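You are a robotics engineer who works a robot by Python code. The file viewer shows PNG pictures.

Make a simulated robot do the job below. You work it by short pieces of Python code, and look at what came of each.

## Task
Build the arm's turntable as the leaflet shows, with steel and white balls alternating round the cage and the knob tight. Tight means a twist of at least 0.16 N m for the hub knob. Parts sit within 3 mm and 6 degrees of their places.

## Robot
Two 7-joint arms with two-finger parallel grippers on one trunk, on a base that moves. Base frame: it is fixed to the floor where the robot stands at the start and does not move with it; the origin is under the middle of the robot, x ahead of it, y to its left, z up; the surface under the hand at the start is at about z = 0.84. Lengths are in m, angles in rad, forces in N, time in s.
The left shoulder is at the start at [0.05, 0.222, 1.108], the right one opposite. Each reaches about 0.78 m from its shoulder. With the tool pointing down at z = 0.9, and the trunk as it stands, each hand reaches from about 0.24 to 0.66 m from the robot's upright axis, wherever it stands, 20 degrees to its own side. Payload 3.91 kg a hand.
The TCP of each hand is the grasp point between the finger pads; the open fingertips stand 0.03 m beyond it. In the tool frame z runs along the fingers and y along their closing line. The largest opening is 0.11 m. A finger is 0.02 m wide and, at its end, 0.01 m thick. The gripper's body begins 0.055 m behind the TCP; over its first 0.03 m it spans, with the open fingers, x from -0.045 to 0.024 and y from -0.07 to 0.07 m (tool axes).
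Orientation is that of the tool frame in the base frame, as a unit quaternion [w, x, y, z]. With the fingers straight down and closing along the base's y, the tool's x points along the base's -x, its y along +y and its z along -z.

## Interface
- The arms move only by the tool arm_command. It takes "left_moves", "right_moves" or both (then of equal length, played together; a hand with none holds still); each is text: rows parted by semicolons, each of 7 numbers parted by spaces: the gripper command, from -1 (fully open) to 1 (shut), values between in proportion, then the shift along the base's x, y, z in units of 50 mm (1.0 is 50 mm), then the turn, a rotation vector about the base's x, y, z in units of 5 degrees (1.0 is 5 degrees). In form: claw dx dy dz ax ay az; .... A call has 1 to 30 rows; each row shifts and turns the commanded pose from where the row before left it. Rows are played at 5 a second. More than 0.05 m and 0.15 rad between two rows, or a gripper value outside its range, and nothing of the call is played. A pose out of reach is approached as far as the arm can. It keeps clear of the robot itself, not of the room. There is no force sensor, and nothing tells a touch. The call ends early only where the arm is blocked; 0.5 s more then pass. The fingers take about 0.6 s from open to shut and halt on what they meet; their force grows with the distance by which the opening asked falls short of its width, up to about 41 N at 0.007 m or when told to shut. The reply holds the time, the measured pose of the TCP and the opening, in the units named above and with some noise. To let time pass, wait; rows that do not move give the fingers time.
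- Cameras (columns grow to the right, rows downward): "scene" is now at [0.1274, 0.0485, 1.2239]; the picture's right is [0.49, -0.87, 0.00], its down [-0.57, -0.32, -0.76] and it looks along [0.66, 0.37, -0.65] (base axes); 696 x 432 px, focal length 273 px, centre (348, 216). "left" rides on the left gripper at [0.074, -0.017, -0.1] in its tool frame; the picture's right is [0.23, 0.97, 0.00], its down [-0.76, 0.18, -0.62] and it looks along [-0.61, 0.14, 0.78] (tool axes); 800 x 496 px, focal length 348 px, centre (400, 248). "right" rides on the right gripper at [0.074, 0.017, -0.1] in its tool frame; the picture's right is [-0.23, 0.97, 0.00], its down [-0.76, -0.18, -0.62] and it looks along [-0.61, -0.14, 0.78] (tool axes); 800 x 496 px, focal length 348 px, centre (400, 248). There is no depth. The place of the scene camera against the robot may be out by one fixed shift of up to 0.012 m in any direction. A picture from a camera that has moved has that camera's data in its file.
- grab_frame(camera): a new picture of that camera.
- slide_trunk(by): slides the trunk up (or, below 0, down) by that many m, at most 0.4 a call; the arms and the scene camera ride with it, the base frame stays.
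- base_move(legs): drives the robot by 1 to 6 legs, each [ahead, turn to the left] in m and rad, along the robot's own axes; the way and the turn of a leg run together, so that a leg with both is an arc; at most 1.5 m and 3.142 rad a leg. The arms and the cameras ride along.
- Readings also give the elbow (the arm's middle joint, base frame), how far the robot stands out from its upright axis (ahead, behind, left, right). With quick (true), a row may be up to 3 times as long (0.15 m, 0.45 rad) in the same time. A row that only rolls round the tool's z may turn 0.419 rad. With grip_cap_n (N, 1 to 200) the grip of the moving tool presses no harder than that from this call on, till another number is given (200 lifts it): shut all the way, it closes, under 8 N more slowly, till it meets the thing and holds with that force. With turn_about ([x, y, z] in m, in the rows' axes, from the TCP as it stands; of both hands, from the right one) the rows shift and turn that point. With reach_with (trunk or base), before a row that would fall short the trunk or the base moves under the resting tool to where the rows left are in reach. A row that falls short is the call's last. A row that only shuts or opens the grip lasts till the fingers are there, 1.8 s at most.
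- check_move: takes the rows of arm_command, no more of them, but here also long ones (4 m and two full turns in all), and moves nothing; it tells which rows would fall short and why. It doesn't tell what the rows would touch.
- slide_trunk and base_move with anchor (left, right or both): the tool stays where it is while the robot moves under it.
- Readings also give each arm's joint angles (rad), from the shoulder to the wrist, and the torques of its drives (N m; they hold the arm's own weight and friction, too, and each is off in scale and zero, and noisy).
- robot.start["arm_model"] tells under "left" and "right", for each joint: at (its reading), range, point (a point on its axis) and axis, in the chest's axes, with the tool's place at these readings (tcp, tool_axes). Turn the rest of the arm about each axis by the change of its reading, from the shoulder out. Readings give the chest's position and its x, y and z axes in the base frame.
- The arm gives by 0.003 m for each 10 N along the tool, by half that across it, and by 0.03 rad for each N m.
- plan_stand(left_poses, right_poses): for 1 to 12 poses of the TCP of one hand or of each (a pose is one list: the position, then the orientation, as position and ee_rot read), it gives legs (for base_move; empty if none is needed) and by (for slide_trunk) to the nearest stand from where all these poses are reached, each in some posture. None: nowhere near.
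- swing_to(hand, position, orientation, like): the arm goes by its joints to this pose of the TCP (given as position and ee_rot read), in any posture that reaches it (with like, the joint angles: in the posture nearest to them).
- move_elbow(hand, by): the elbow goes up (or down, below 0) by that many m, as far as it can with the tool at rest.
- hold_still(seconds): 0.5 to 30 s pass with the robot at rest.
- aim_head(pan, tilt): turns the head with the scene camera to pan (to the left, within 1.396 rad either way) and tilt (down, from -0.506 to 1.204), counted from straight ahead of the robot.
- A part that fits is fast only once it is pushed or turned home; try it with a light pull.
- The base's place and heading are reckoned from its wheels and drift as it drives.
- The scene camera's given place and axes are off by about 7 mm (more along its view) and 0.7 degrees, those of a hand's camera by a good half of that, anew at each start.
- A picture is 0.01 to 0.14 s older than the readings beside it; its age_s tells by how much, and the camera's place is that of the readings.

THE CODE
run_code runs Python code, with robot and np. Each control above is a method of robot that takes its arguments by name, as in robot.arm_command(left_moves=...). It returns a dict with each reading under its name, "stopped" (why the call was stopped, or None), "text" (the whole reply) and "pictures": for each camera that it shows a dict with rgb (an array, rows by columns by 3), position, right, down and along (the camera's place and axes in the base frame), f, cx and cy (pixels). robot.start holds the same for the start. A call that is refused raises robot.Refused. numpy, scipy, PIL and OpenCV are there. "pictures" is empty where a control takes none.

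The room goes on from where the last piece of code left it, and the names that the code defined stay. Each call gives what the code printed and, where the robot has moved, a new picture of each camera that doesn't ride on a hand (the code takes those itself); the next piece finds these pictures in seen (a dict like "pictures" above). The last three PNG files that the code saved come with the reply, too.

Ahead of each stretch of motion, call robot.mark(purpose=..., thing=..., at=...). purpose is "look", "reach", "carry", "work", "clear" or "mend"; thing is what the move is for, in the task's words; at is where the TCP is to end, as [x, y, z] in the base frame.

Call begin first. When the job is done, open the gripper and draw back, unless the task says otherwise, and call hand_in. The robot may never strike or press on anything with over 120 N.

Request:
begin()

```text
The code runs in /workdir/runs/start0.
t: 0.0
left_position: [0.3181, 0.2482, 1.2126]
left_ee_rot: [0.001, 0.001, 1.0, 0.0]
left_finger_gap: 0.1101
left_joint angles: [-0.12, 2.395, 0.719, 1.784, -0.641, 1.765, -2.464]
left_joint torques: [5.16, 4.08, 3.61, -4.01, 0.02, -0.01, 0.04]
left_elbow: [0.0892, 0.4147, 1.3334]
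right_position: [0.402, 0.0117, 1.1293]
right_ee_rot: [0.0, 0.0, 1.0, -0.001]
right_finger_gap: 0.1103
right_joint angles: [1.836, 0.113, -1.19, 1.396, -1.36, 2.011, -1.759]
right_joint torques: [11.82, 2.01, 3.99, -1.09, -0.21, -0.12, 0.01]
right_elbow: [0.333, -0.2383, 1.1907]
trunk travel left (down, up): [-0.35, 0.132]
robot x, y, heading: [0.0029, -0.0004, 0.001]
stands out: [0.448, 0.293, 0.49, 0.304]
chest position: [-0.0, -0.0013, 1.1078]
chest axes: [[1.0, 0.0, 0.0], [0.0, 1.0, 0.0], [0.0, 0.0, 1.0]]
head pan, tilt: [0.506, 0.707]
at 0 s; pictures: scene
```

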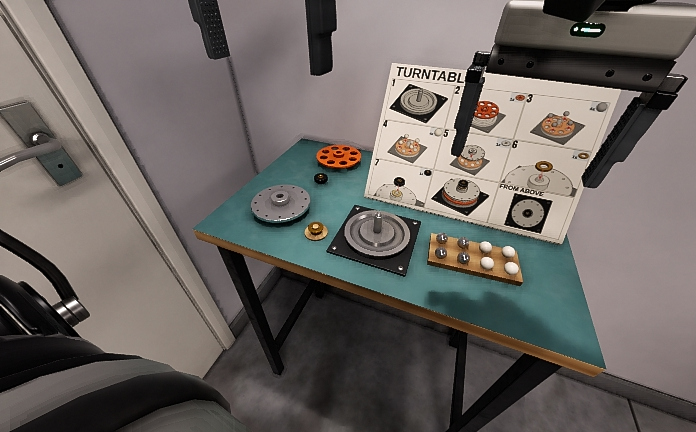

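```python
from PIL import Image
import json
print(robot.start.keys())
print(robot.start["text"])
print(json.dumps(robot.start["arm_model"], default=lambda o: np.array(o).tolist()))
P={}
for c in ["scene","left","right"]:
    r=robot.grab_frame(camera=c)
    p=r["pictures"][c]; P[c]=p
    print(c,{k:v for k,v in p.items() if k!='rgb'})
    if c!="scene": Image.fromarray(p["rgb"]).save(f"{c}0.png")
im=Image.fromarray(P["scene"]["rgb"])
im.crop((350,50,630,260)).resize((1400,1050),Image.LANCZOS).save("leaf.png")
```

```text
dict_keys(['stopped', 'text', 't', 'left_position', 'left_ee_rot', 'left_finger_gap', 'left_joint angles', 'left_joint torques', 'left_elbow', 'right_position', 'right_ee_rot', 'right_finger_gap', 'right_joint angles', 'right_joint torques', 'right_elbow', 'trunk travel left (down, up)', 'robot x, y, heading', 'stands out', 'chest position', 'chest axes', 'head pan, tilt', 'pictures', 'arm_model'])
t: 0.0
left_position: [0.3181, 0.2482, 1.2126]
left_ee_rot: [0.001, 0.001, 1.0, 0.0]
left_finger_gap: 0.1101
left_joint angles: [-0.12, 2.395, 0.719, 1.784, -0.641, 1.765, -2.464]
left_joint torques: [5.16, 4.08, 3.61, -4.01, 0.02, -0.01, 0.04]
left_elbow: [0.0892, 0.4147, 1.3334]
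right_position: [0.402, 0.0117, 1.1293]
right_ee_rot: [0.0, 0.0, 1.0, -0.001]
right_finger_gap: 0.1103
right_joint angles: [1.836, 0.113, -1.19, 1.396, -1.36, 2.011, -1.759]
right_joint torques: [11.82, 2.01, 3.99, -1.09, -0.21, -0.12, 0.01]
right_elbow: [0.333, -0.2383, 1.1907]
trunk travel left (down, up): [-0.35, 0.132]
robot x, y, heading: [0.0029, -0.0004, 0.001]
stands out: [0.448, 0.293, 0.49, 0.304]
chest position: [-0.0, -0.0013, 1.1078]
chest axes: [[1.0, 0.0, 0.0], [0.0, 1.0, 0.0], [0.0, 0.0, 1.0]]
head pan, tilt: [0.506, 0.707]
{"left": {"at": [-0.12025, 2.39424, 0.71838, 1.7832, -0.64141, 1.76418, -2.46406], "range": [[-1.15192, 2.96706], [-0.40143, 2.56563], [-2.56563, 2.56563], [0.03491, 2.51327], [-2.86234, 2.86234], [-2.00713, 2.00713], [-3.00197, 3.00197]], "point": [[0.05, 0.1578, 0.0], [0.05, 0.2222, 0.0], [0.0579, 0.2829, 0.065], [0.0922, 0.4149, 0.2238], [0.1678, 0.3694, 0.2572], [0.3175, 0.2489, 0.2949], [0.3175, 0.2489, 0.2399]], "axis": [[0.0, -1.0, 0.0], [0.9928, 0.0, -0.12], [-0.088, -0.6797, -0.7282], [0.592, 0.5522, -0.587], [-0.7645, 0.6152, -0.1923], [0.6269, 0.7791, 0.0001], [-0.0001, -0.0001, 1.0]], "slides": [false, false, false, false, false, false, false], "tcp": [0.3175, 0.2489, 0.1049], "tool_axes": [[-1.0, 0.0001, -0.0001], [0.0001, 1.0, 0.0001], [0.0001, 0.0001, -1.0]]}, "right": {"at": [1.83678, 0.11397, -1.19066, 1.39679, -1.35891, 2.00992, -1.75999], "range": [[-1.15192, 2.96706], [-0.40143, 2.56563], [-2.56563, 2.56563], [0.03491, 2.51327], [-2.86234, 2.86234], [-2.00713, 2.00713], [-3.00197, 3.00197]], "point": [[0.05, -0.1578, 0.0], [0.05, -0.2222, 0.0], [0.1356, -0.2324, 0.0233], [0.3354, -0.2377, 0.0854], [0.3699, -0.1612, 0.1284], [0.4033, 0.0129, 0.2117], [0.4033, 0.0129, 0.1567]], "axis": [[0.0, -1.0, 0.0], [0.2629, 0.0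, -0.9648], [0.9586, -0.1138, 0.2612], [-0.2849, -0.3687, 0.8848], [0.1704, 0.8889, 0.4252], [-0.9821, 0.1883, -0.0001], [0.0001, 0.0, -1.0]], "slides": [false, false, false, false, false, false, false], "tcp": [0.4033, 0.0129, 0.0217], "tool_axes": [[-1.0, 0.0002, -0.0001], [0.0002, 1.0, 0.0], [0.0001, 0.0, -1.0]]}}
scene {'position': array([0.1274, 0.0485, 1.2239]), 'right': array([ 0.4853, -0.8743,  0.    ]), 'down': array([-0.5679, -0.3153, -0.7603]), 'along': array([ 0.6647,  0.369 , -0.6496]), 'f': 273.3, 'cx': 348.0, 'cy': 216.0, 'age_s': 0.036}
left {'position': array([0.2435, 0.2305, 1.3118]), 'right': array([-2.273e-01,  9.738e-01, -8.000e-04]), 'down': array([0.7618, 0.1784, 0.6229]), 'along': array([ 0.6067,  0.141 , -0.7823]), 'f': 347.8, 'cx': 400.0, 'cy': 248.0, 'age_s': 0.034}
right {'position': array([0.3289, 0.0294, 1.2283]), 'right': array([2.290e-01, 9.734e-01, 3.000e-04]), 'down': array([ 0.7616, -0.1793,  0.6228]), 'along': array([ 0.6063, -0.1424, -0.7824]), 'f': 347.8, 'cx': 400.0, 'cy': 248.0, 'age_s': 0.039}
at 0 s; pictures: left0.png, right0.png, leaf.png
```

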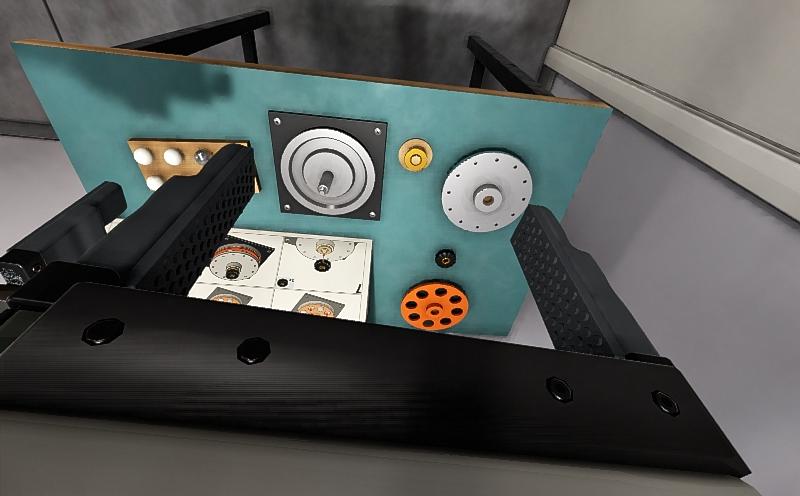

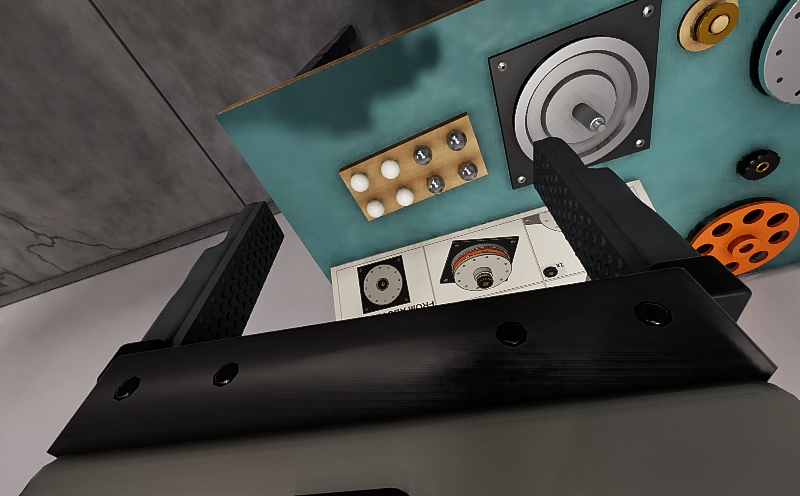

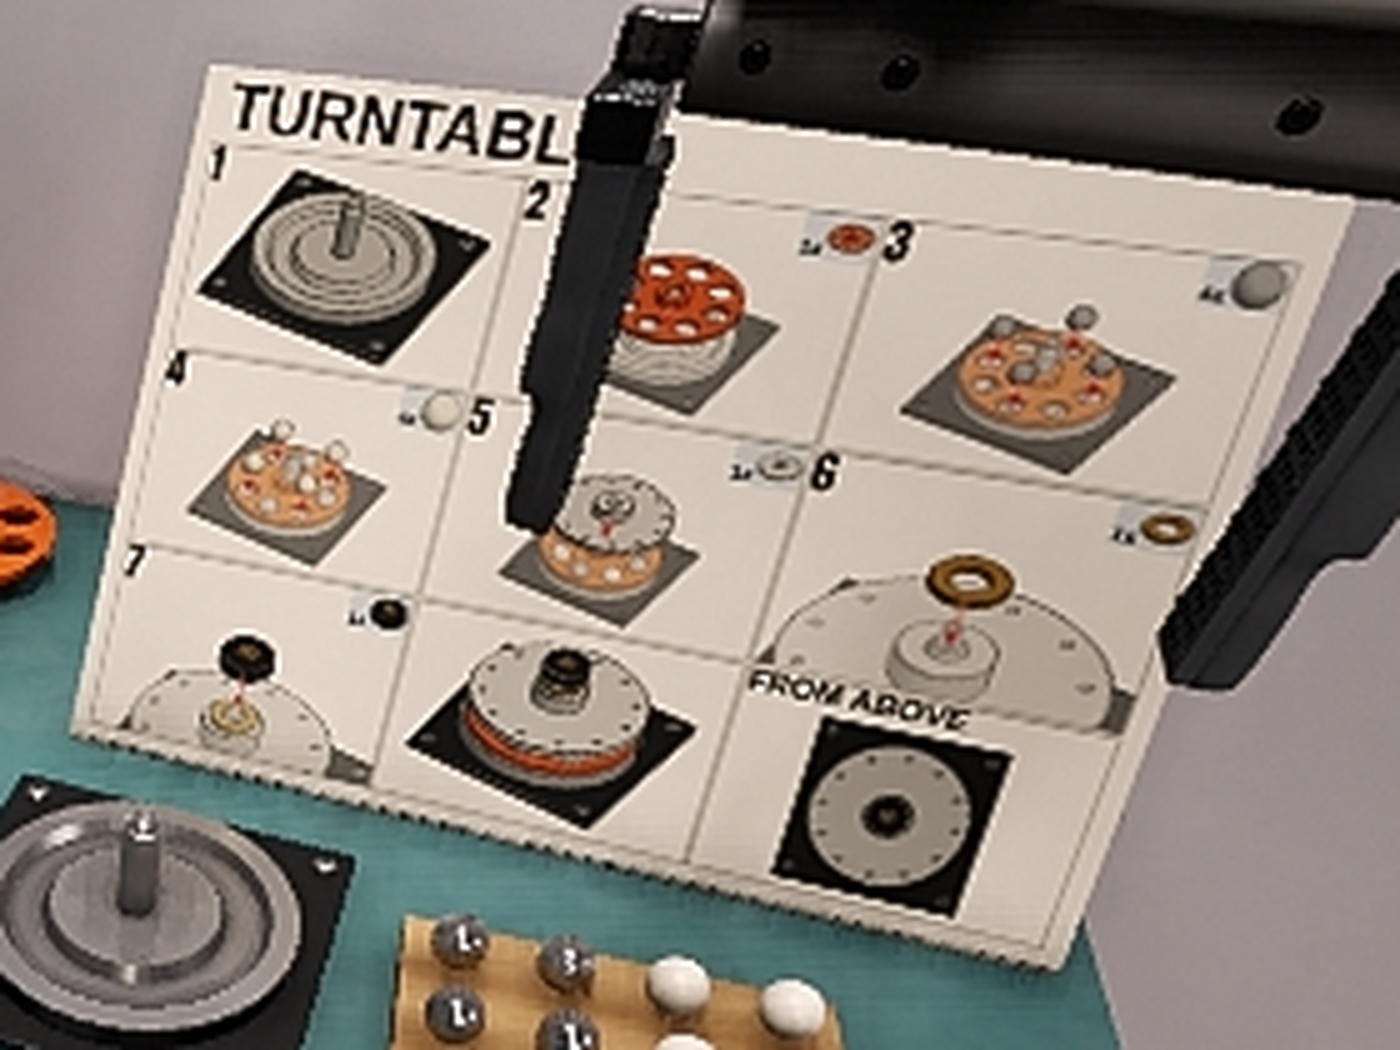

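```python
def grab(c,n=1):
    ims=[];
    for i in range(n):
        p=robot.grab_frame(camera=c)["pictures"][c]; ims.append(p["rgb"].astype(float))
    p=dict(p); p["rgb"]=np.mean(ims,0).round().astype(np.uint8); return p
def crop(p,box,s,name):
    im=Image.fromarray(p["rgb"]).crop(box); im=im.resize((int(im.width*s),int(im.height*s)),Image.BICUBIC); im.save(name)
for c in P: P[c]=grab(c,4)
crop(P["scene"],(230,130,450,290),6,"a.png")
crop(P["left"],(250,90,560,345),4,"b.png")
crop(P["right"],(480,0,800,290),4,"c.png")
```

```text
at 0 s; pictures: a.png, b.png, c.png
```

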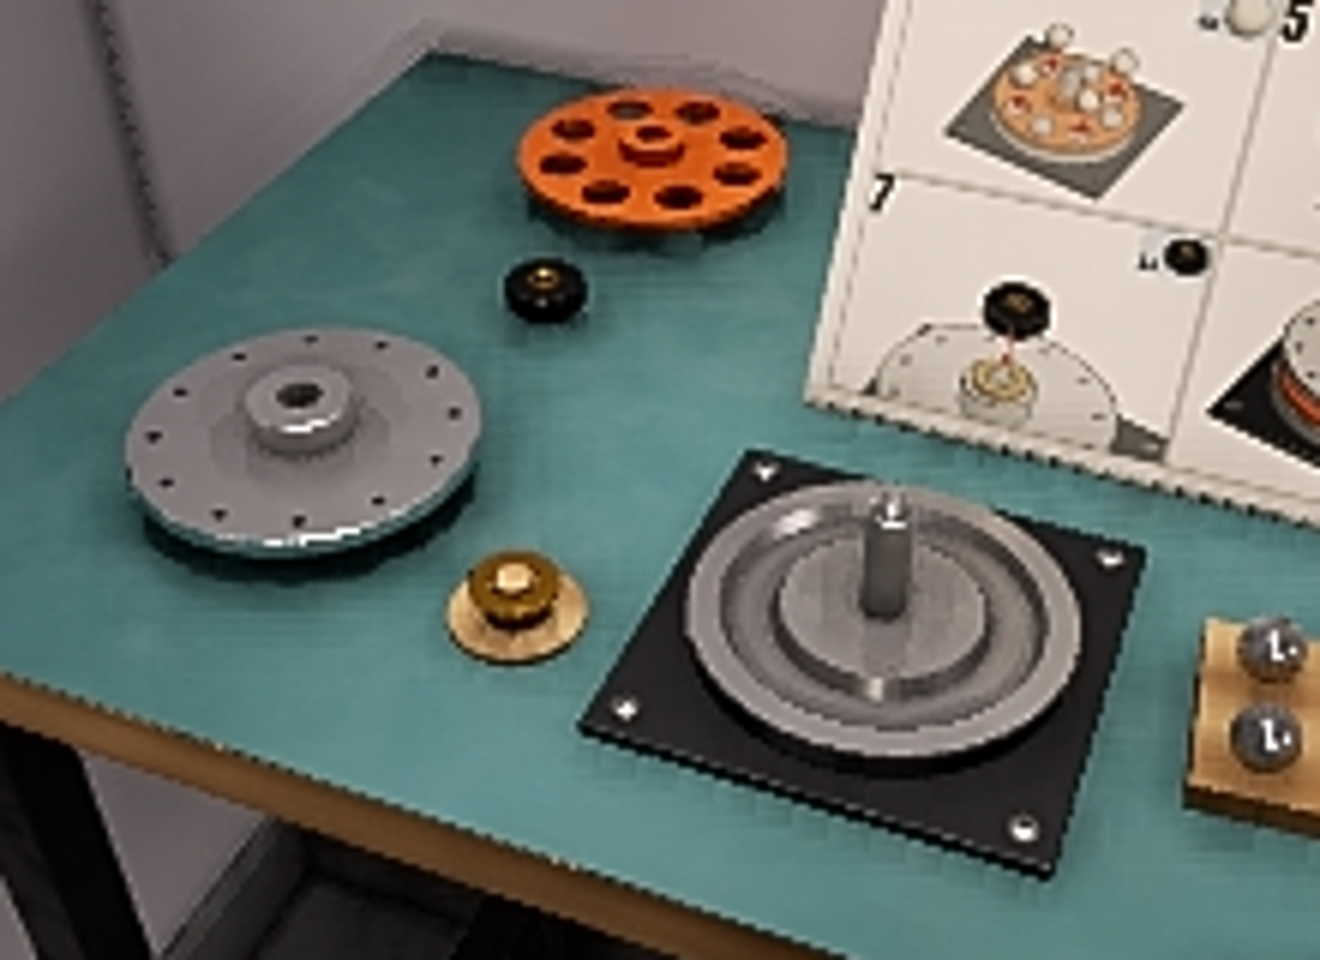

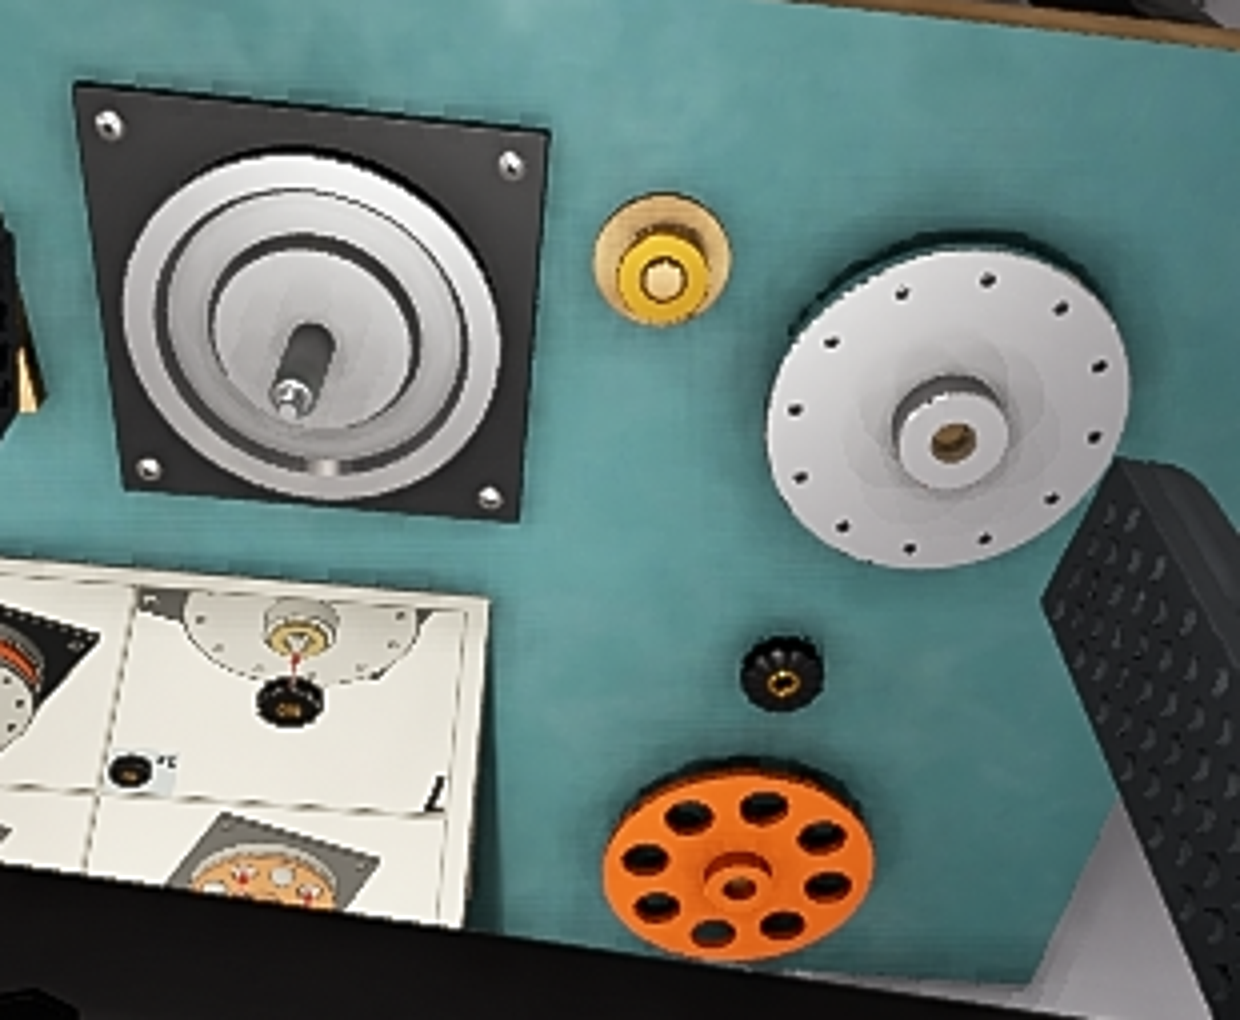

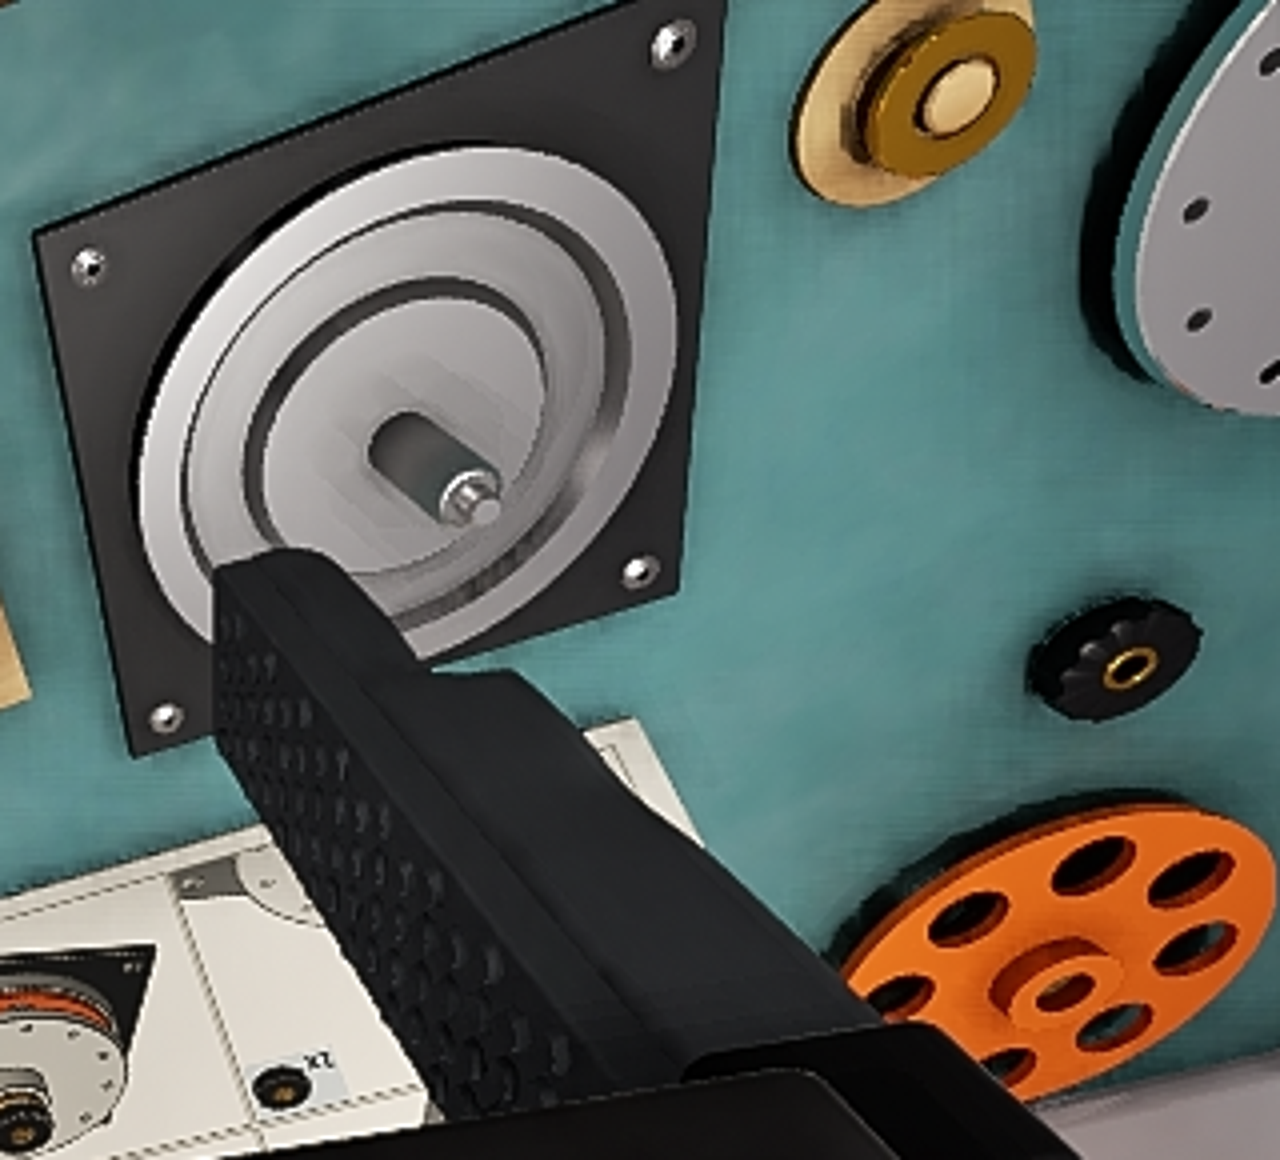

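```python
from scipy.spatial.transform import Rotation as Rot
from scipy.optimize import least_squares
np.set_printoptions(precision=4,suppress=True,linewidth=160)
def ray(p,uv):
    d=np.array(p["along"])+np.array(p["right"])*(uv[0]-p["cx"])/p["f"]+np.array(p["down"])*(uv[1]-p["cy"])/p["f"]
    return np.array(p["position"]),d/np.linalg.norm(d)
def onz(p,uv,z):
    o,d=ray(p,uv); return o+d*(z-o[2])/d[2]
def proj(p,X):
    v=np.asarray(X)-np.array(p["position"]); z=v@np.array(p["along"])
    return np.stack([p["cx"]+p["f"]*(v@np.array(p["right"]))/z,p["cy"]+p["f"]*(v@np.array(p["down"]))/z],-1)
def tri(obs):
    A=np.zeros((3,3));b=np.zeros(3)
    for p,uv in obs:
        o,d=ray(p,uv);M=np.eye(3)-np.outer(d,d);A+=M;b+=M@o
    X=np.linalg.solve(A,b)
    return X,[np.round(proj(p,X)-uv,1) for p,uv in obs]
S=lambda x,y:np.array([230+x/6,130+y/6]); L=lambda x,y:np.array([250+x/4,90+y/4]); R=lambda x,y:np.array([480+x/4,y/4])
F={"s_fl":(S(765,470),L(490,497),R(639,572)),
"s_fr":(S(1111,557),L(148,468),R(166,717)),
"s_nl":(S(626,708),L(511,164),R(672,44)),
"s_nr":(S(1023,829),L(109,125),R(88,267)),
"tip":(S(891,497),L(290,407),R(484,510)),
"peg":(S(512,578),L(663,279),R(960,96)),
"knob":(S(544,275),L(783,682),R(1130,668)),
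"cage":(S(652,134),L(739,887),R(1065,992)),
"plat":(S(298,395),L(953,442),None)}
for k,v in F.items():
    obs=[(P[c],u) for c,u in zip(["scene","left","right"],v) if u is not None]
    print(k,*tri(obs))
    if v[2] is not None: print("    LR",*tri(obs[1:]))
crop(P["scene"],(410,215,540,300),8,"a.png")
crop(P["right"],(330,100,500,230),6,"b.png")
crop(P["left"],(110,120,280,220),6,"c.png")
```

```text
s_fl [0.5391 0.255  0.8534] [array([-0.6, -0.3]), array([-0.1, -2.2]), array([-0.3,  3.1])]
    LR [0.5382 0.2552 0.855 ] [array([ 0.1, -2.1]), array([0.9, 2.8])]
s_fr [0.5528 0.1271 0.8561] [array([ 1.2, -0.2]), array([ 0.9, -2.8]), array([1.6, 2.4])]
    LR [0.5527 0.126  0.8575] [array([-0. , -2.5]), array([1.1, 3. ])]
s_nl [0.4089 0.2364 0.8588] [array([-1.7,  0.4]), array([-1.8, -1.4]), array([0.1, 4.1])]
    LR [0.4086 0.2384 0.8561] [array([-0.1, -2. ]), array([0.8, 2.9])]
s_nr [0.4233 0.1107 0.8616] [array([1.1, 0.6]), array([-0.3, -2.3]), array([3.2, 2.3])]
    LR [0.4243 0.1095 0.8584] [array([-0.5, -2.5]), array([1.3, 3. ])]
tip [0.4823 0.183  0.9113] [array([ 0. , -0.4]), array([ 0.3, -2.3]), array([0.2, 2.7])]
    LR [0.4817 0.1828 0.9131] [array([-0. , -2.1]), array([0.9, 2.8])]
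peg [0.4317 0.2934 0.8689] [array([-2.,  0.]), array([-1.8, -1.6]), array([-1.2,  4.7])]
    LR [0.4312 0.2958 0.8674] [array([-0. , -2.1]), array([0.8, 3.1])]
knob [0.5972 0.3906 0.8622] [array([-1.5, -0.3]), array([-1. , -1.9]), array([-1.4,  3.7])]
    LR [0.5963 0.3922 0.8627] [array([ 0.2, -2. ]), array([0.9, 2.8])]
cage [0.7163 0.4079 0.8693] [array([-1. , -0.9]), array([-0. , -2.3]), array([-2. ,  2.7])]
    LR [0.7123 0.4069 0.8739] [array([ 0.3, -1.9]), array([0.9, 2.7])]
plat [0.4726 0.4136 0.8706] [array([-1.5,  0.6]), array([-1.9,  1.4])]
at 0 s; pictures: a.png, b.png, c.png
```

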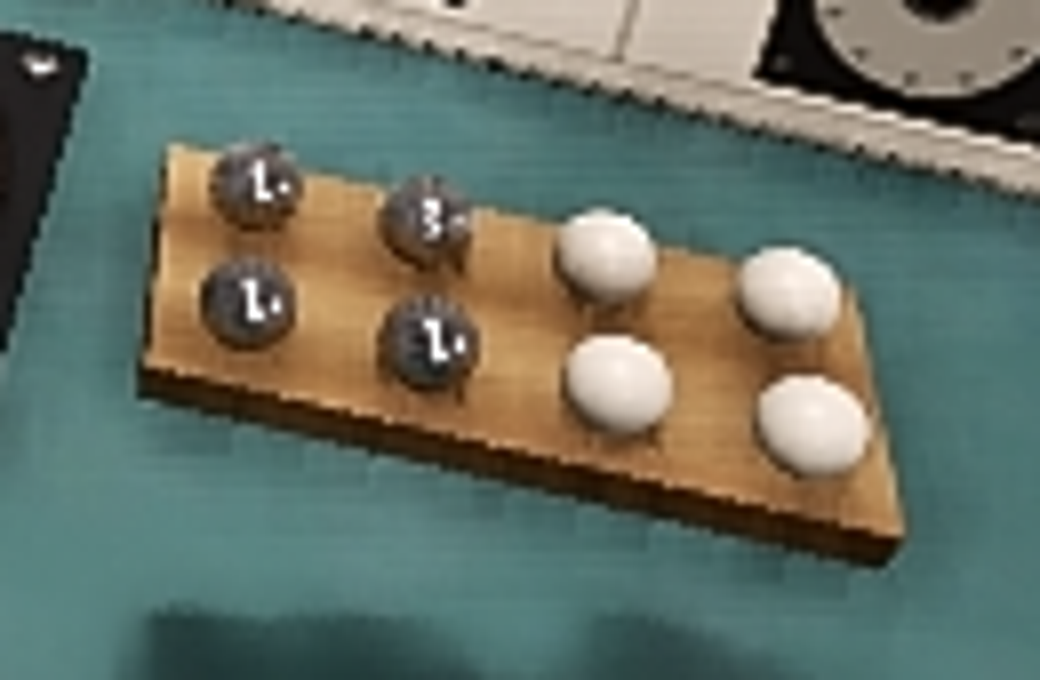

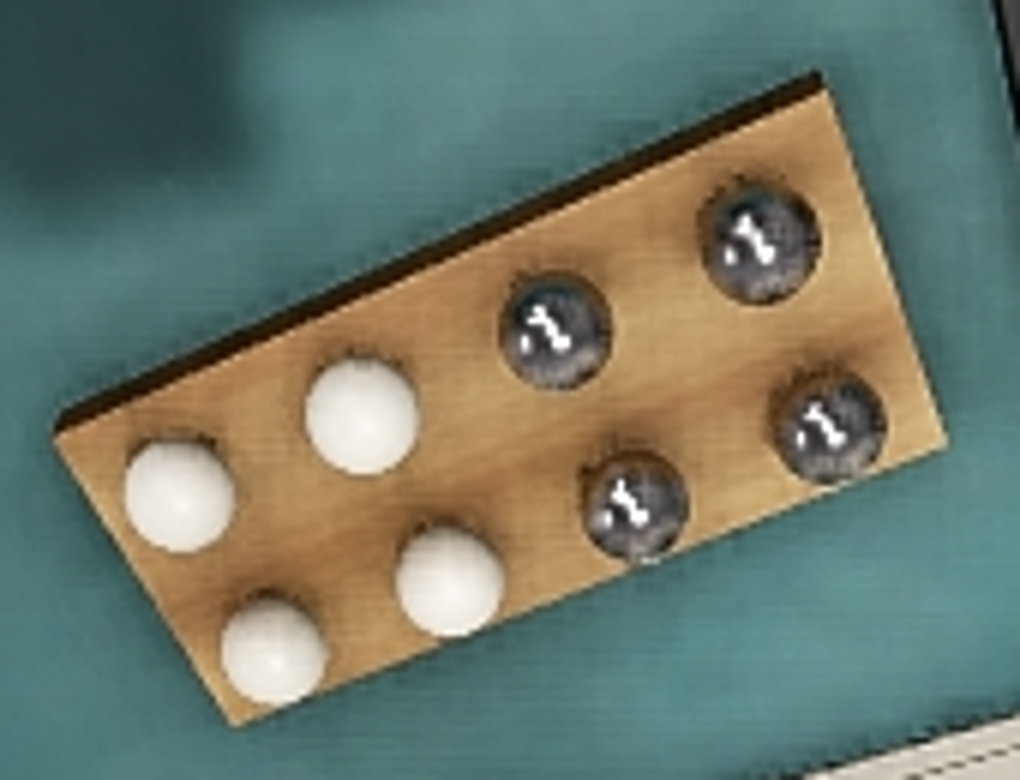

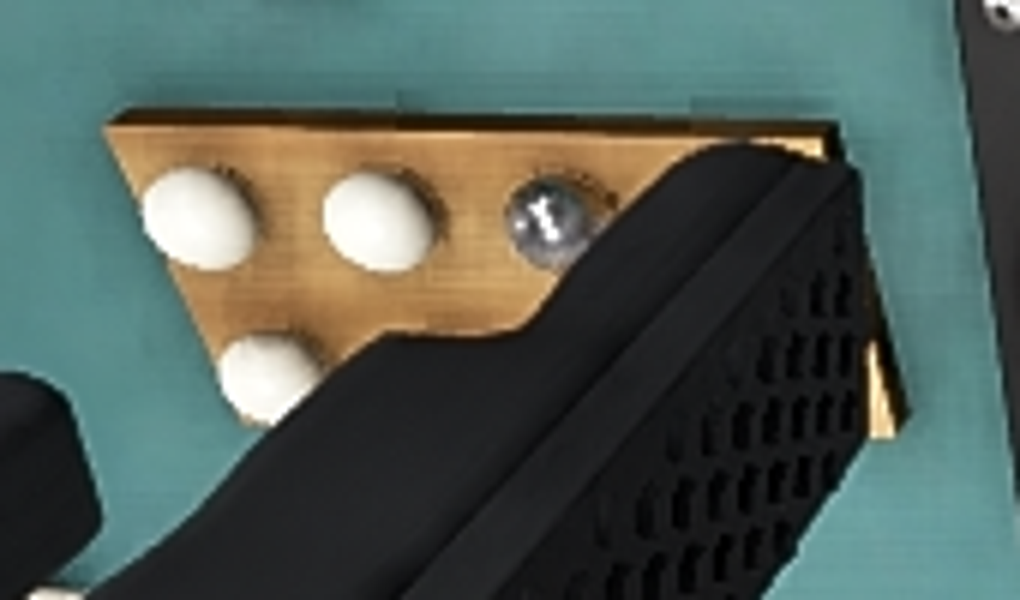

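```python
S2=lambda x,y:np.array([410+x/8,215+y/8]); R2=lambda x,y:np.array([330+x/6,100+y/6]); L2=lambda x,y:np.array([110+x/6,120+y/6])
FB={"sn1":(S2(248,302),None,R2(760,243)),"sn2":(S2(430,342),L2(553,222),R2(556,330)),"wn1":(S2(618,384),L2(380,221),R2(362,416)),"wn2":(S2(813,426),L2(200,219),R2(180,495)),
"sf1":(S2(257,186),None,R2(830,426)),"sf2":(S2(427,221),None,R2(636,505)),"wf1":(S2(606,256),None,R2(450,581)),"wf2":(S2(790,294),None,R2(274,651)),
"tray_nl":(S2(140,365),None,R2(826,88)),"tray_nr":(S2(905,538),L2(104,127),R2(54,435)),"tray_fl":(S2(170,145),L2(895,437),R2(948,443)),"tray_fr":(S2(853,287),None,R2(236,728))}
for k,v in FB.items():
    obs=[(P[c],u) for c,u in zip(["scene","left","right"],v) if u is not None]
    print(k,*tri(obs))
sc=P["scene"]
for n,uv in dict(t_nl=(194,231),t_nr=(606,370),t_fl=(302,139),leaf_bl=(364,197),leaf_br=(562,244)).items(): print(n,onz(sc,uv,0.845))
print("tnl",tri([(sc,(194,231)),(P["left"],(613,107))]))
print("tnr",tri([(sc,(606,370)),(P["left"],(11,42)),(P["right"],(216,114))]))
print("leaf_bl",tri([(sc,S(805,400)),(P["left"],L(489,600)),(P["right"],R(637,718))]))
for n,uv in dict(door1=(203,378),door2=(235,342),legnl=(278,374),wallr=(690,415),wallr2=(560,372)).items(): print(n,onz(sc,uv,0.0))
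dn=[0,0,1,0]
def qyaw(deg,tilt=0):
    r=Rot.from_euler('z',deg,degrees=True)*Rot.from_euler('y',-tilt,degrees=True)*Rot.from_quat([0,1,0,0])
    x,y,z,w=r.as_quat(); return [w,x,y,z]
lp=[[0.715,0.408,0.89]+qyaw(20),[0.715,0.408,0.97]+qyaw(20),[0.481,0.182,0.9]+qyaw(0),[0.481,0.182,0.98]+qyaw(0),[0.432,0.293,0.89]+qyaw(0),[0.473,0.414,0.9]+qyaw(0)]
rp=[[0.481,0.23,0.9]+qyaw(20),[0.5,-0.08,0.89]+qyaw(20)]
print(robot.plan_stand(left_poses=lp))
print(robot.plan_stand(left_poses=lp,right_poses=rp))
```

```text
sn1 [0.4776 0.0587 0.8739] [array([1.9, 0.9]), array([ 3.2, -0.4])]
sn2 [0.4859 0.0213 0.8767] [array([ 3.3, -0.2]), array([ 1.5, -3. ]), array([3.5, 1.2])]
wn1 [ 0.4942 -0.0156  0.8763] [array([ 4.2, -0.3]), array([ 1.7, -3.2]), array([4.1, 1. ])]
wn2 [ 0.5007 -0.0519  0.8785] [array([ 5.1, -0.6]), array([ 2.2, -3.5]), array([4.4, 0.8])]
sf1 [0.5169 0.0666 0.8707] [array([1.5, 0.8]), array([ 2.6, -0.2])]
sf2 [0.5248 0.0297 0.8704] [array([2.1, 0.9]), array([ 3.3, -0.5])]
wf1 [ 0.5318 -0.0076  0.8719] [array([2.8, 0.9]), array([ 3.9, -0.8])]
wf2 [ 0.538  -0.0442  0.8736] [array([3.5, 0.8]), array([ 4.3, -1.2])]
tray_nl [0.4566 0.0741 0.866 ] [array([2. , 1.1]), array([ 3.6, -0.5])]
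tray_nr [ 0.4868 -0.0721  0.8716] [array([ 5.6, -0.6]), array([ 2. , -3.7]), array([4.9, 0.8])]
tray_fl [0.5329 0.0886 0.8622] [array([ 1.9, -0.3]), array([ 1.2, -3. ]), array([2.3, 2.1])]
tray_fr [ 0.5615 -0.0596  0.8615] [array([3.7, 0.7]), array([ 4.3, -1.2])]
t_nl [0.3247 0.5113 0.845 ]
t_nr [ 0.4096 -0.1743  0.845 ]
t_fl [0.774 0.575 0.845]
leaf_bl [0.5926 0.2642 0.845 ]
leaf_br [ 0.6412 -0.1327  0.845 ]
tnl (array([0.3238, 0.5312, 0.8344]), [array([-5. ,  0.8]), array([-7.1,  4.3])])
tnr (array([ 0.3967, -0.1698,  0.8702]), [array([ 9.7, -0.2]), array([ 2.7, -3.2]), array([ 6.5, -0.9])])
leaf_bl (array([0.5899, 0.2642, 0.8499]), [array([-0.6, -0.8]), array([ 0.3, -2.8]), array([-1.1,  3.2])])
door1 [0.2059 0.767  0.    ]
door2 [0.3749 0.7646 0.    ]
legnl [0.3657 0.51   0.    ]
wallr [ 1.0006 -0.9226  0.    ]
wallr2 [ 0.9372 -0.504   0.    ]
{'stopped': None, 'text': 'legs: [[0.0, 0.983], [0.2704, 0.0], [0.0, -1.244]]\nby: 0.0', 'legs': [[0.0, 0.983], [0.2704, 0.0], [0.0, -1.244]], 'by': 0.0, 'pictures': {}}
{'stopped': None, 'text': 'legs: [[0.0, 0.983], [0.2704, 0.0], [0.0, -1.244]]\nby: 0.0', 'legs': [[0.0, 0.983], [0.2704, 0.0], [0.0, -1.244]], 'by': 0.0, 'pictures': {}}
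at 0 s; pictures: scene
```

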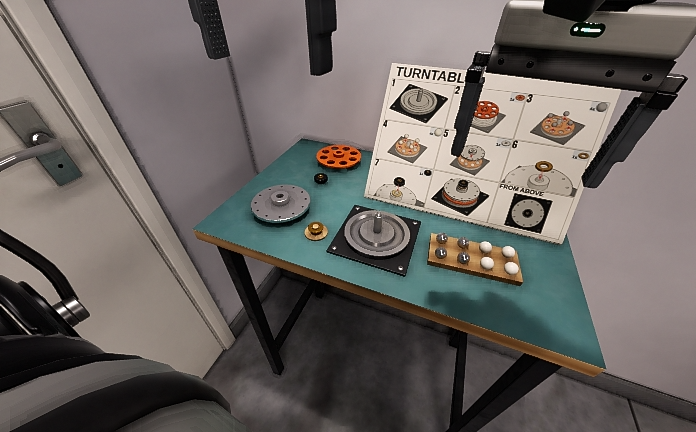

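```python
def camR(p): return np.stack([p["right"],p["down"],p["along"]],1)
def corr(p,e):
    # e: shift (3, camera axes), rotation (3, camera axes)
    q=dict(p);Rm=Rot.from_matrix(camR(p)).as_matrix()
    q["position"]=np.array(p["position"])+Rm@e[:3]
    Rn=Rm@Rot.from_rotvec(e[3:]).as_matrix()
    q["right"],q["down"],q["along"]=Rn.T; return q
ALL={**F,**FB}
ALL["tnl"]=(np.array((194,231)),np.array((613,107)),None)
ALL["tnr"]=(np.array((606,370)),np.array((11,42)),np.array((216,114)))
ALL["leaf_bl"]=(S(805,400),L(489,600),R(637,718))
names=list(ALL);cams=["scene","left","right"]
X0=np.array([tri([(P[c],u) for c,u in zip(cams,ALL[k]) if u is not None])[0] for k in names])
sig={"scene":(0.006,0.008),"left":(0.003,0.005),"right":(0.003,0.005)}
groups=[["s_fl","s_fr","s_nl","s_nr"],["sn1","sn2","wn1","wn2","sf1","sf2","wf1","wf2"],["tray_nl","tray_nr","tray_fl","tray_fr"],["tnl","tnr"]]
def res(x):
    E=x[:18].reshape(3,6);X=x[18:].reshape(-1,3);r=[]
    for i,c in enumerate(cams):
        q=corr(P[c],E[i])
        for j,k in enumerate(names):
            if ALL[k][i] is not None: r+=list((proj(q,X[j])-ALL[k][i])/(1.0 if k in("tnl","tnr") else 0.3))
        r+=list(E[i][:3]/sig[c][0])+list(E[i][3:]/sig[c][1])
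    for g in groups:
        z=np.array([X[names.index(k),2] for k in g]); r+=list((z-z.mean())/0.0002)
    return np.array(r)
sol=least_squares(res,np.r_[np.zeros(18),X0.ravel()],x_scale=0.001)
print(sol.cost,len(sol.fun)); E0=sol.x[:18].reshape(3,6);print(E0)
PT=dict(zip(names,sol.x[18:].reshape(-1,3)))
cov=np.linalg.inv(sol.jac.T@sol.jac);sd=np.sqrt(np.diag(cov))
for j,k in enumerate(names): print(k,PT[k],sd[18+3*j:21+3*j])
CE=dict(zip(cams,E0))
Q={c:corr(P[c],CE[c]) for c in cams}
```

```text
30.076117439448307 162
[[-0.0034 -0.0042 -0.0217 -0.0027 -0.0004 -0.0029]
 [-0.0017 -0.0012  0.0047  0.0046  0.0016  0.0049]
 [ 0.0023  0.0005  0.0003 -0.0043  0.0036 -0.    ]]
s_fl [0.5349 0.2547 0.8599] [0.0052 0.0034 0.0072]
s_fr [0.5505 0.1278 0.8599] [0.0054 0.0025 0.0072]
s_nl [0.408  0.2385 0.8599] [0.0034 0.0031 0.0072]
s_nr [0.424  0.1115 0.8599] [0.0036 0.0023 0.0072]
tip [0.4799 0.1837 0.9162] [0.0043 0.0026 0.0062]
peg [0.4298 0.2946 0.8722] [0.0037 0.0038 0.0071]
knob [0.59   0.3873 0.8708] [0.0062 0.0053 0.0073]
cage [0.7021 0.401  0.8826] [0.0082 0.0057 0.0072]
plat [0.4581 0.4051 0.8892] [0.0043 0.0055 0.007 ]
sn1 [0.4803 0.0586 0.8744] [0.0043 0.0026 0.007 ]
sn2 [0.4878 0.0207 0.8744] [0.0045 0.0029 0.007 ]
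wn1 [ 0.4961 -0.0168  0.8743] [0.0046 0.0034 0.007 ]
wn2 [ 0.5041 -0.0545  0.8743] [0.0047 0.0039 0.007 ]
sf1 [0.5178 0.0666 0.8743] [0.0049 0.0026 0.007 ]
sf2 [0.5258 0.0291 0.8743] [0.0051 0.0029 0.007 ]
wf1 [ 0.5339 -0.0089  0.8744] [0.0052 0.0033 0.007 ]
wf2 [ 0.5416 -0.0465  0.8744] [0.0053 0.0038 0.007 ]
tray_nl [0.4598 0.0741 0.8646] [0.0041 0.0025 0.0072]
tray_nr [ 0.4915 -0.0764  0.8647] [0.0046 0.0042 0.0072]
tray_fl [0.5318 0.0892 0.8647] [0.0052 0.0025 0.0072]
tray_fr [ 0.5636 -0.0616  0.8646] [0.0057 0.004  0.0072]
tnl [0.3143 0.5226 0.8515] [0.003  0.0078 0.0077]
tnr [ 0.4034 -0.1849  0.8516] [0.0036 0.006  0.0077]
leaf_bl [0.5828 0.263  0.8594] [0.006  0.0035 0.0074]
at 0 s; pictures: none, as the robot has not moved
```

```python
robot.mark(purpose="look",thing="room between the base and the table legs",at=[0.3181,0.2482,1.2126])
r=robot.aim_head(pan=0.25,tilt=1.15)
print(r["text"])
H1=grab("scene",3)
crop(H1,(0,0,696,432),2,"a.png")
print({k:v for k,v in H1.items() if k!='rgb'})
```

```text
t: 1.3
left_position: [0.3181, 0.2482, 1.2126]
left_ee_rot: [0.001, 0.001, 1.0, 0.0]
left_finger_gap: 0.1101
left_joint angles: [-0.12, 2.395, 0.719, 1.784, -0.641, 1.765, -2.464]
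left_joint torques: [5.2, 4.1, 3.54, -3.92, 0.0, -0.01, 0.07]
left_elbow: [0.0892, 0.4147, 1.3334]
right_position: [0.402, 0.0117, 1.1293]
right_ee_rot: [0.0, 0.0, 1.0, -0.001]
right_finger_gap: 0.1103
right_joint angles: [1.836, 0.113, -1.19, 1.396, -1.36, 2.011, -1.759]
right_joint torques: [11.82, 1.98, 4.09, -1.05, -0.19, -0.12, 0.01]
right_elbow: [0.333, -0.2383, 1.1907]
trunk travel left (down, up): [-0.35, 0.132]
robot x, y, heading: [0.0029, -0.0004, 0.001]
stands out: [0.448, 0.293, 0.49, 0.304]
chest position: [-0.0, -0.0013, 1.1078]
chest axes: [[1.0, 0.0, 0.0], [0.0, 1.0, 0.0], [0.0, 0.0, 1.0]]
head pan, tilt: [0.25, 1.148]
{'position': array([0.1058, 0.0167, 1.1862]), 'right': array([ 0.2469, -0.9691,  0.    ]), 'down': array([-0.8841, -0.2252, -0.4095]), 'along': array([ 0.3969,  0.1011, -0.9123]), 'f': 273.3, 'cx': 348.0, 'cy': 216.0, 'age_s': 0.034}
at 1 s; pictures: scene, a.png
```

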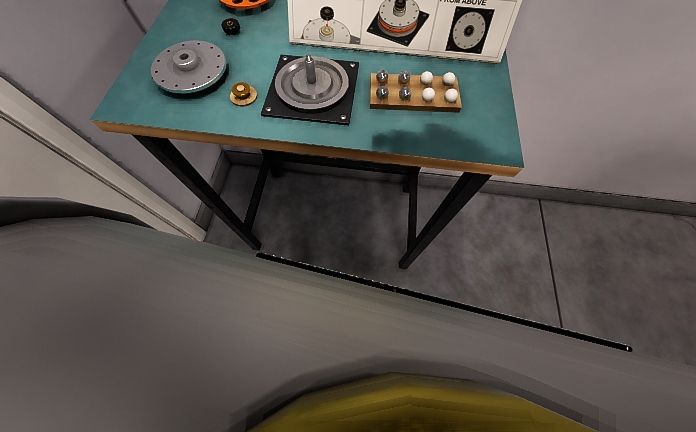

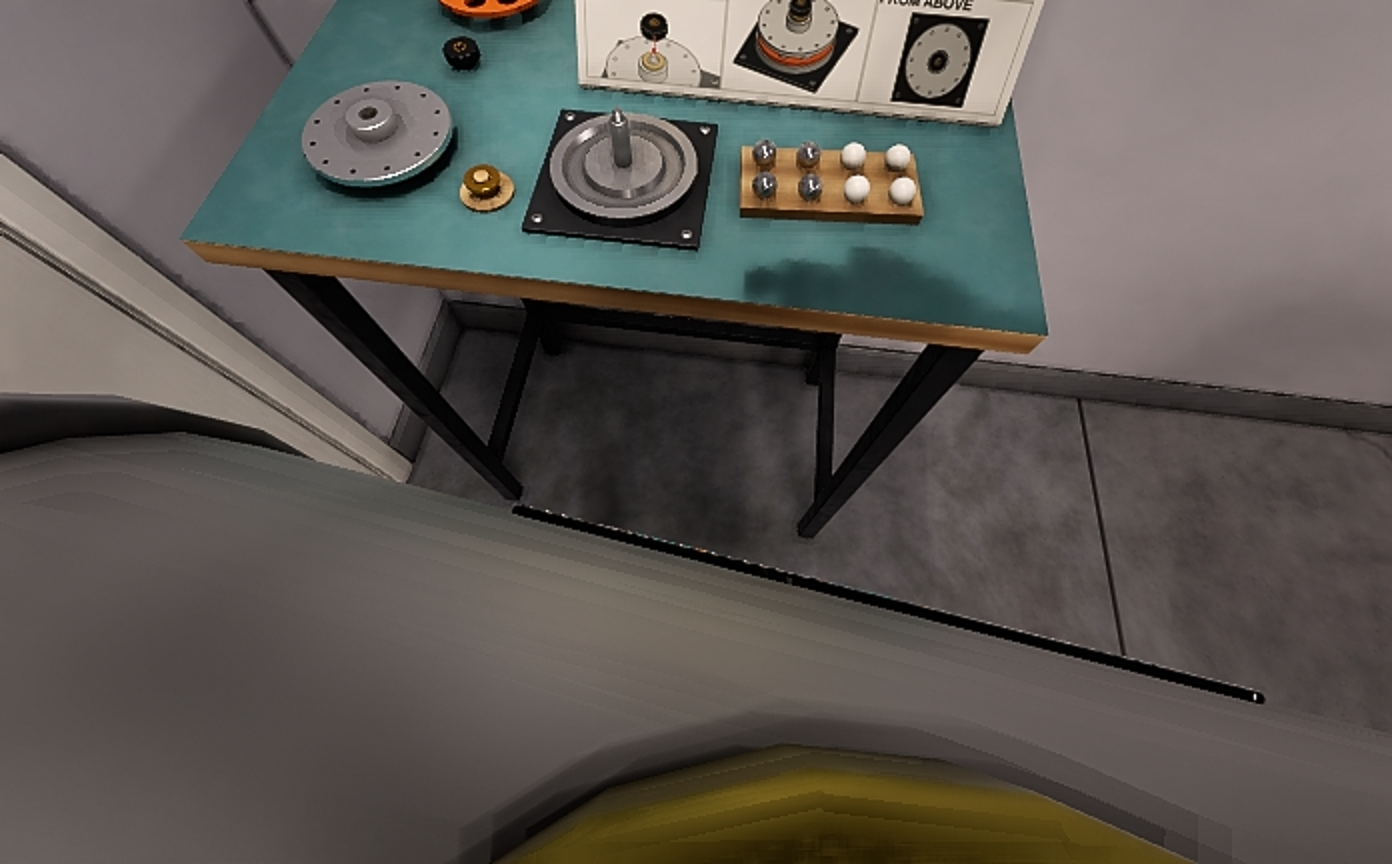

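```python
H1c=corr(H1,CE["scene"])
for n,uv in dict(legR=(402.5,268),legL=(258,250),legRb=(406,192),legLb=(276,177),wall1=(540,198),corner=(232,164),door=(204,242)).items(): print(n,onz(H1c,uv,0.0))
for z in (0,0.1,0.2,0.3,0.4): print(z,onz(H1c,(400,288),z))
AM=robot.start["arm_model"]
def fk(side,q):
    m=AM[side];T=np.eye(4);
    pts=[]
    for i in range(7):
        a=np.array(m["axis"][i]);a=a/np.linalg.norm(a);p=np.array(m["point"][i])
        pts.append(T[:3,:3]@p+T[:3,3])
        Rm=Rot.from_rotvec(a*(q[i]-m["at"][i])).as_matrix()
        Ti=np.eye(4);Ti[:3,:3]=Rm;Ti[:3,3]=p-Rm@p;T=T@Ti
    return T[:3,:3]@np.array(m["tcp"])+T[:3,3],T[:3,:3]@np.array(m["tool_axes"]).T,np.array(pts)
def Rq(q): return Rot.from_quat([q[1],q[2],q[3],q[0]])
def rows_to(p0,q0,p1,q1,g=-1,n=1):
    d=(np.array(p1)-p0)/0.05/n; rv=(Rq(q1)*Rq(q0).inv()).as_rotvec()/np.radians(5)/n
    return ";".join([" ".join(f"{v:.4f}" for v in [g,*d,*rv])]*n)
st=r
def test(side,stand,poses):
    x,y,h=stand;Rz=Rot.from_euler('z',-h)
    p0=np.array(st[side+"_position"]);q0=st[side+"_ee_rot"];rows=[]
    for p,yaw,tilt in poses:
        p1=Rz.apply(np.array(p)-[x,y,0]);q1=qyaw(yaw-np.degrees(h),tilt)
        rows.append(rows_to(p0,q0,p1,q1));p0,q0=p1,q1
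    return robot.check_move(**{side+"_moves":";".join(rows)})["text"]
for stand in [(0.10,0.0,0),(0.13,0,0),(0.12,0.06,0),(0.12,0.1,-0.1),(0.1,0.1,-0.2)]:
    print(stand,test("left",stand,[([0.705,0.403,0.98],15,0),([0.705,0.403,0.90],15,0),([0.48,0.183,0.98],0,0),([0.48,0.183,0.90],0,0)]))
    print("   R",test("right",stand,[([0.51,0.06,0.98],15,0),([0.51,0.06,0.90],15,0),([0.51,0.215,0.98],30,0),([0.51,0.215,0.90],30,0)]))
```

```text
legR [ 0.4364 -0.1467  0.    ]
legL [0.3532 0.5089 0.    ]
legRb [ 0.8227 -0.0977  0.    ]
legLb [0.7421 0.5673 0.    ]
wall1 [ 0.9561 -0.7506  0.    ]
corner [0.7596 0.8207 0.    ]
door [0.3266 0.766  0.    ]
0 [ 0.3472 -0.1511  0.    ]
0.1 [ 0.3268 -0.1371  0.1   ]
0.2 [ 0.3063 -0.123   0.2   ]
0.3 [ 0.2858 -0.1089  0.3   ]
0.4 [ 0.2654 -0.0949  0.4   ]
(0.1, 0.0, 0) left hand would fall short: row 1, 2, 3 (row 1: joint 1, 2 at its end (1 is at the shoulder); short by 0.034 m and 0.017 rad; another posture of the arm reaches the last pose; with reach_with the robot looks for a place from which the rows are in reach)
   R right hand would fall short: row 3, 4 (row 3: joint 2 at its end (1 is at the shoulder); short by 0.034 m and 0.052 rad; no clear posture reaches the last pose from here; it does with the tool turned by [0.244, -0.07, 0.0] rad about the base axes; with reach_with the robot looks for a place from which the rows are in reach)
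(0.13, 0, 0) left hand would fall short: row 2 (row 2: joint 1, 2 at its end (1 is at the shoulder); short by 0.04 m and 0.0 rad; another posture of the arm reaches the last pose; with reach_with the robot looks for a place from which the rows are in reach)
   R right hand would fall short: row 3, 4 (row 3: joint 2 at its end (1 is at the shoulder); short by 0.024 m and 0.035 rad; no clear posture reaches the last pose from here; it does with the tool turned by [0.227, 0.122, 0.0] rad about the base axes; with reach_with the robot looks for a place from which the rows are in reach)
(0.12, 0.06, 0) left hand would fall short: row 1, 2 (row 1: joint 1, 2 at its end (1 is at the shoulder); short by 0.009 m and 0.0 rad; another posture of the arm reaches the last pose; with reach_with the robot looks for a place from which the rows are in reach)
   R every row is in reach
(0.12, 0.1, -0.1) every row is in reach
   R every row is in reach
(0.1, 0.1, -0.2) every row is in reach
   R every row is in reach
at 1 s; pictures: scene
```

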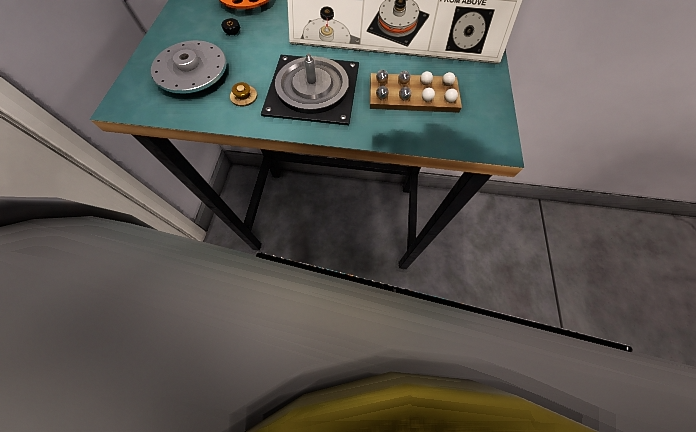

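```python
def onplane(p,uv,p0,n):
    o,d=ray(p,uv);n=np.array(n);return o+d*((np.array(p0)-o)@n)/(d@n)
a7=np.radians(7.2)
print("leaf top-left",onplane(Q["scene"],(392,63),PT["leaf_bl"],[-np.sin(a7),np.cos(a7),0]))
def arc(s,t): return (0.0029+s*np.sin(t)/t,s*(1-np.cos(t))/t,t)
for s,t in [(0.11,-0.25),(0.11,-0.2),(0.10,-0.3),(0.09,-0.3),(0.12,-0.15)]:
  stand=arc(s,t)
  for yw in (20,35):
    seq=[([0.66,0.38,1.03],yw,0),([0.705,0.403,0.97],yw,0),([0.705,0.403,0.90],yw,0),([0.705,0.403,0.98],yw,0),([0.53,0.38,0.98],yw,0),([0.48,0.183,0.98],7,0),([0.48,0.183,0.90],7,0),([0.48,0.183,0.98],7,0),
      ([0.48,0.06,0.96],7,0),([0.48,0.06,0.90],7,0),([0.54,-0.05,0.95],7,0),([0.54,-0.05,0.90],7,0),([0.435,0.183,0.97],7,0),([0.435,0.183,0.90],7,0),([0.46,0.405,0.97],7,0),([0.46,0.405,0.90],7,0),([0.43,0.295,0.95],7,0),([0.43,0.295,0.89],7,0),([0.59,0.387,0.95],yw,0),([0.59,0.387,0.88],yw,0)]
    print(np.round(stand,3),yw,test("left",stand,seq))
```

```text
leaf top-left [0.7316 0.2818 1.109 ]
[ 0.112 -0.014 -0.25 ] 20 left hand would fall short: row 11, 12, 13 (row 11: the arm would meet the other arm; short by 0.068 m and 0.0 rad; another posture of the arm reaches the last pose; with reach_with the robot looks for a place from which the rows are in reach)
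[ 0.112 -0.014 -0.25 ] 35 left hand would fall short: row 11, 12, 13 (row 11: the arm would meet the other arm; short by 0.068 m and 0.0 rad; another posture of the arm reaches the last pose; with reach_with the robot looks for a place from which the rows are in reach)
[ 0.112 -0.011 -0.2  ] 20 left hand would fall short: row 11, 12, 13 (row 11: joint 1, 2 at its end (1 is at the shoulder); short by 0.088 m and 0.0 rad; another posture of the arm reaches the last pose; with reach_with the robot looks for a place from which the rows are in reach)
[ 0.112 -0.011 -0.2  ] 35 left hand would fall short: row 11, 12, 13 (row 11: joint 1, 2 at its end (1 is at the shoulder); short by 0.088 m and 0.0 rad; another posture of the arm reaches the last pose; with reach_with the robot looks for a place from which the rows are in reach)
[ 0.101 -0.015 -0.3  ] 20 left hand would fall short: row 11, 12 (row 11: the arm would meet the other arm; short by 0.037 m and 0.0 rad; another posture of the arm reaches the last pose; with reach_with the robot looks for a place from which the rows are in reach)
[ 0.101 -0.015 -0.3  ] 35 left hand would fall short: row 11, 12 (row 11: the arm would meet the other arm; short by 0.037 m and 0.0 rad; another posture of the arm reaches the last pose; with reach_with the robot looks for a place from which the rows are in reach)
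[ 0.092 -0.013 -0.3  ] 20 left hand would fall short: row 11, 12 (row 11: joint 1, 2 at its end (1 is at the shoulder); short by 0.034 m and 0.0 rad; another posture of the arm reaches the last pose; with reach_with the robot looks for a place from which the rows are in reach)
[ 0.092 -0.013 -0.3  ] 35 left hand would fall short: row 11, 12 (row 11: joint 1, 2 at its end (1 is at the shoulder); short by 0.034 m and 0.0 rad; another posture of the arm reaches the last pose; with reach_with the robot looks for a place from which the rows are in reach)
[ 0.122 -0.009 -0.15 ] 20 left hand would fall short: row 11, 12, 13 (row 11: joint 1, 2 at its end (1 is at the shoulder); short by 0.118 m and 0.0 rad; another posture of the arm reaches the last pose; with reach_with the robot looks for a place from which the rows are in reach)
[ 0.122 -0.009 -0.15 ] 35 left hand would fall short: row 11, 12, 13 (row 11: joint 1, 2 at its end (1 is at the shoulder); short by 0.118 m and 0.0 rad; another posture of the arm reaches the last pose; with reach_with the robot looks for a place from which the rows are in reach)
at 1 s; pictures: scene
```

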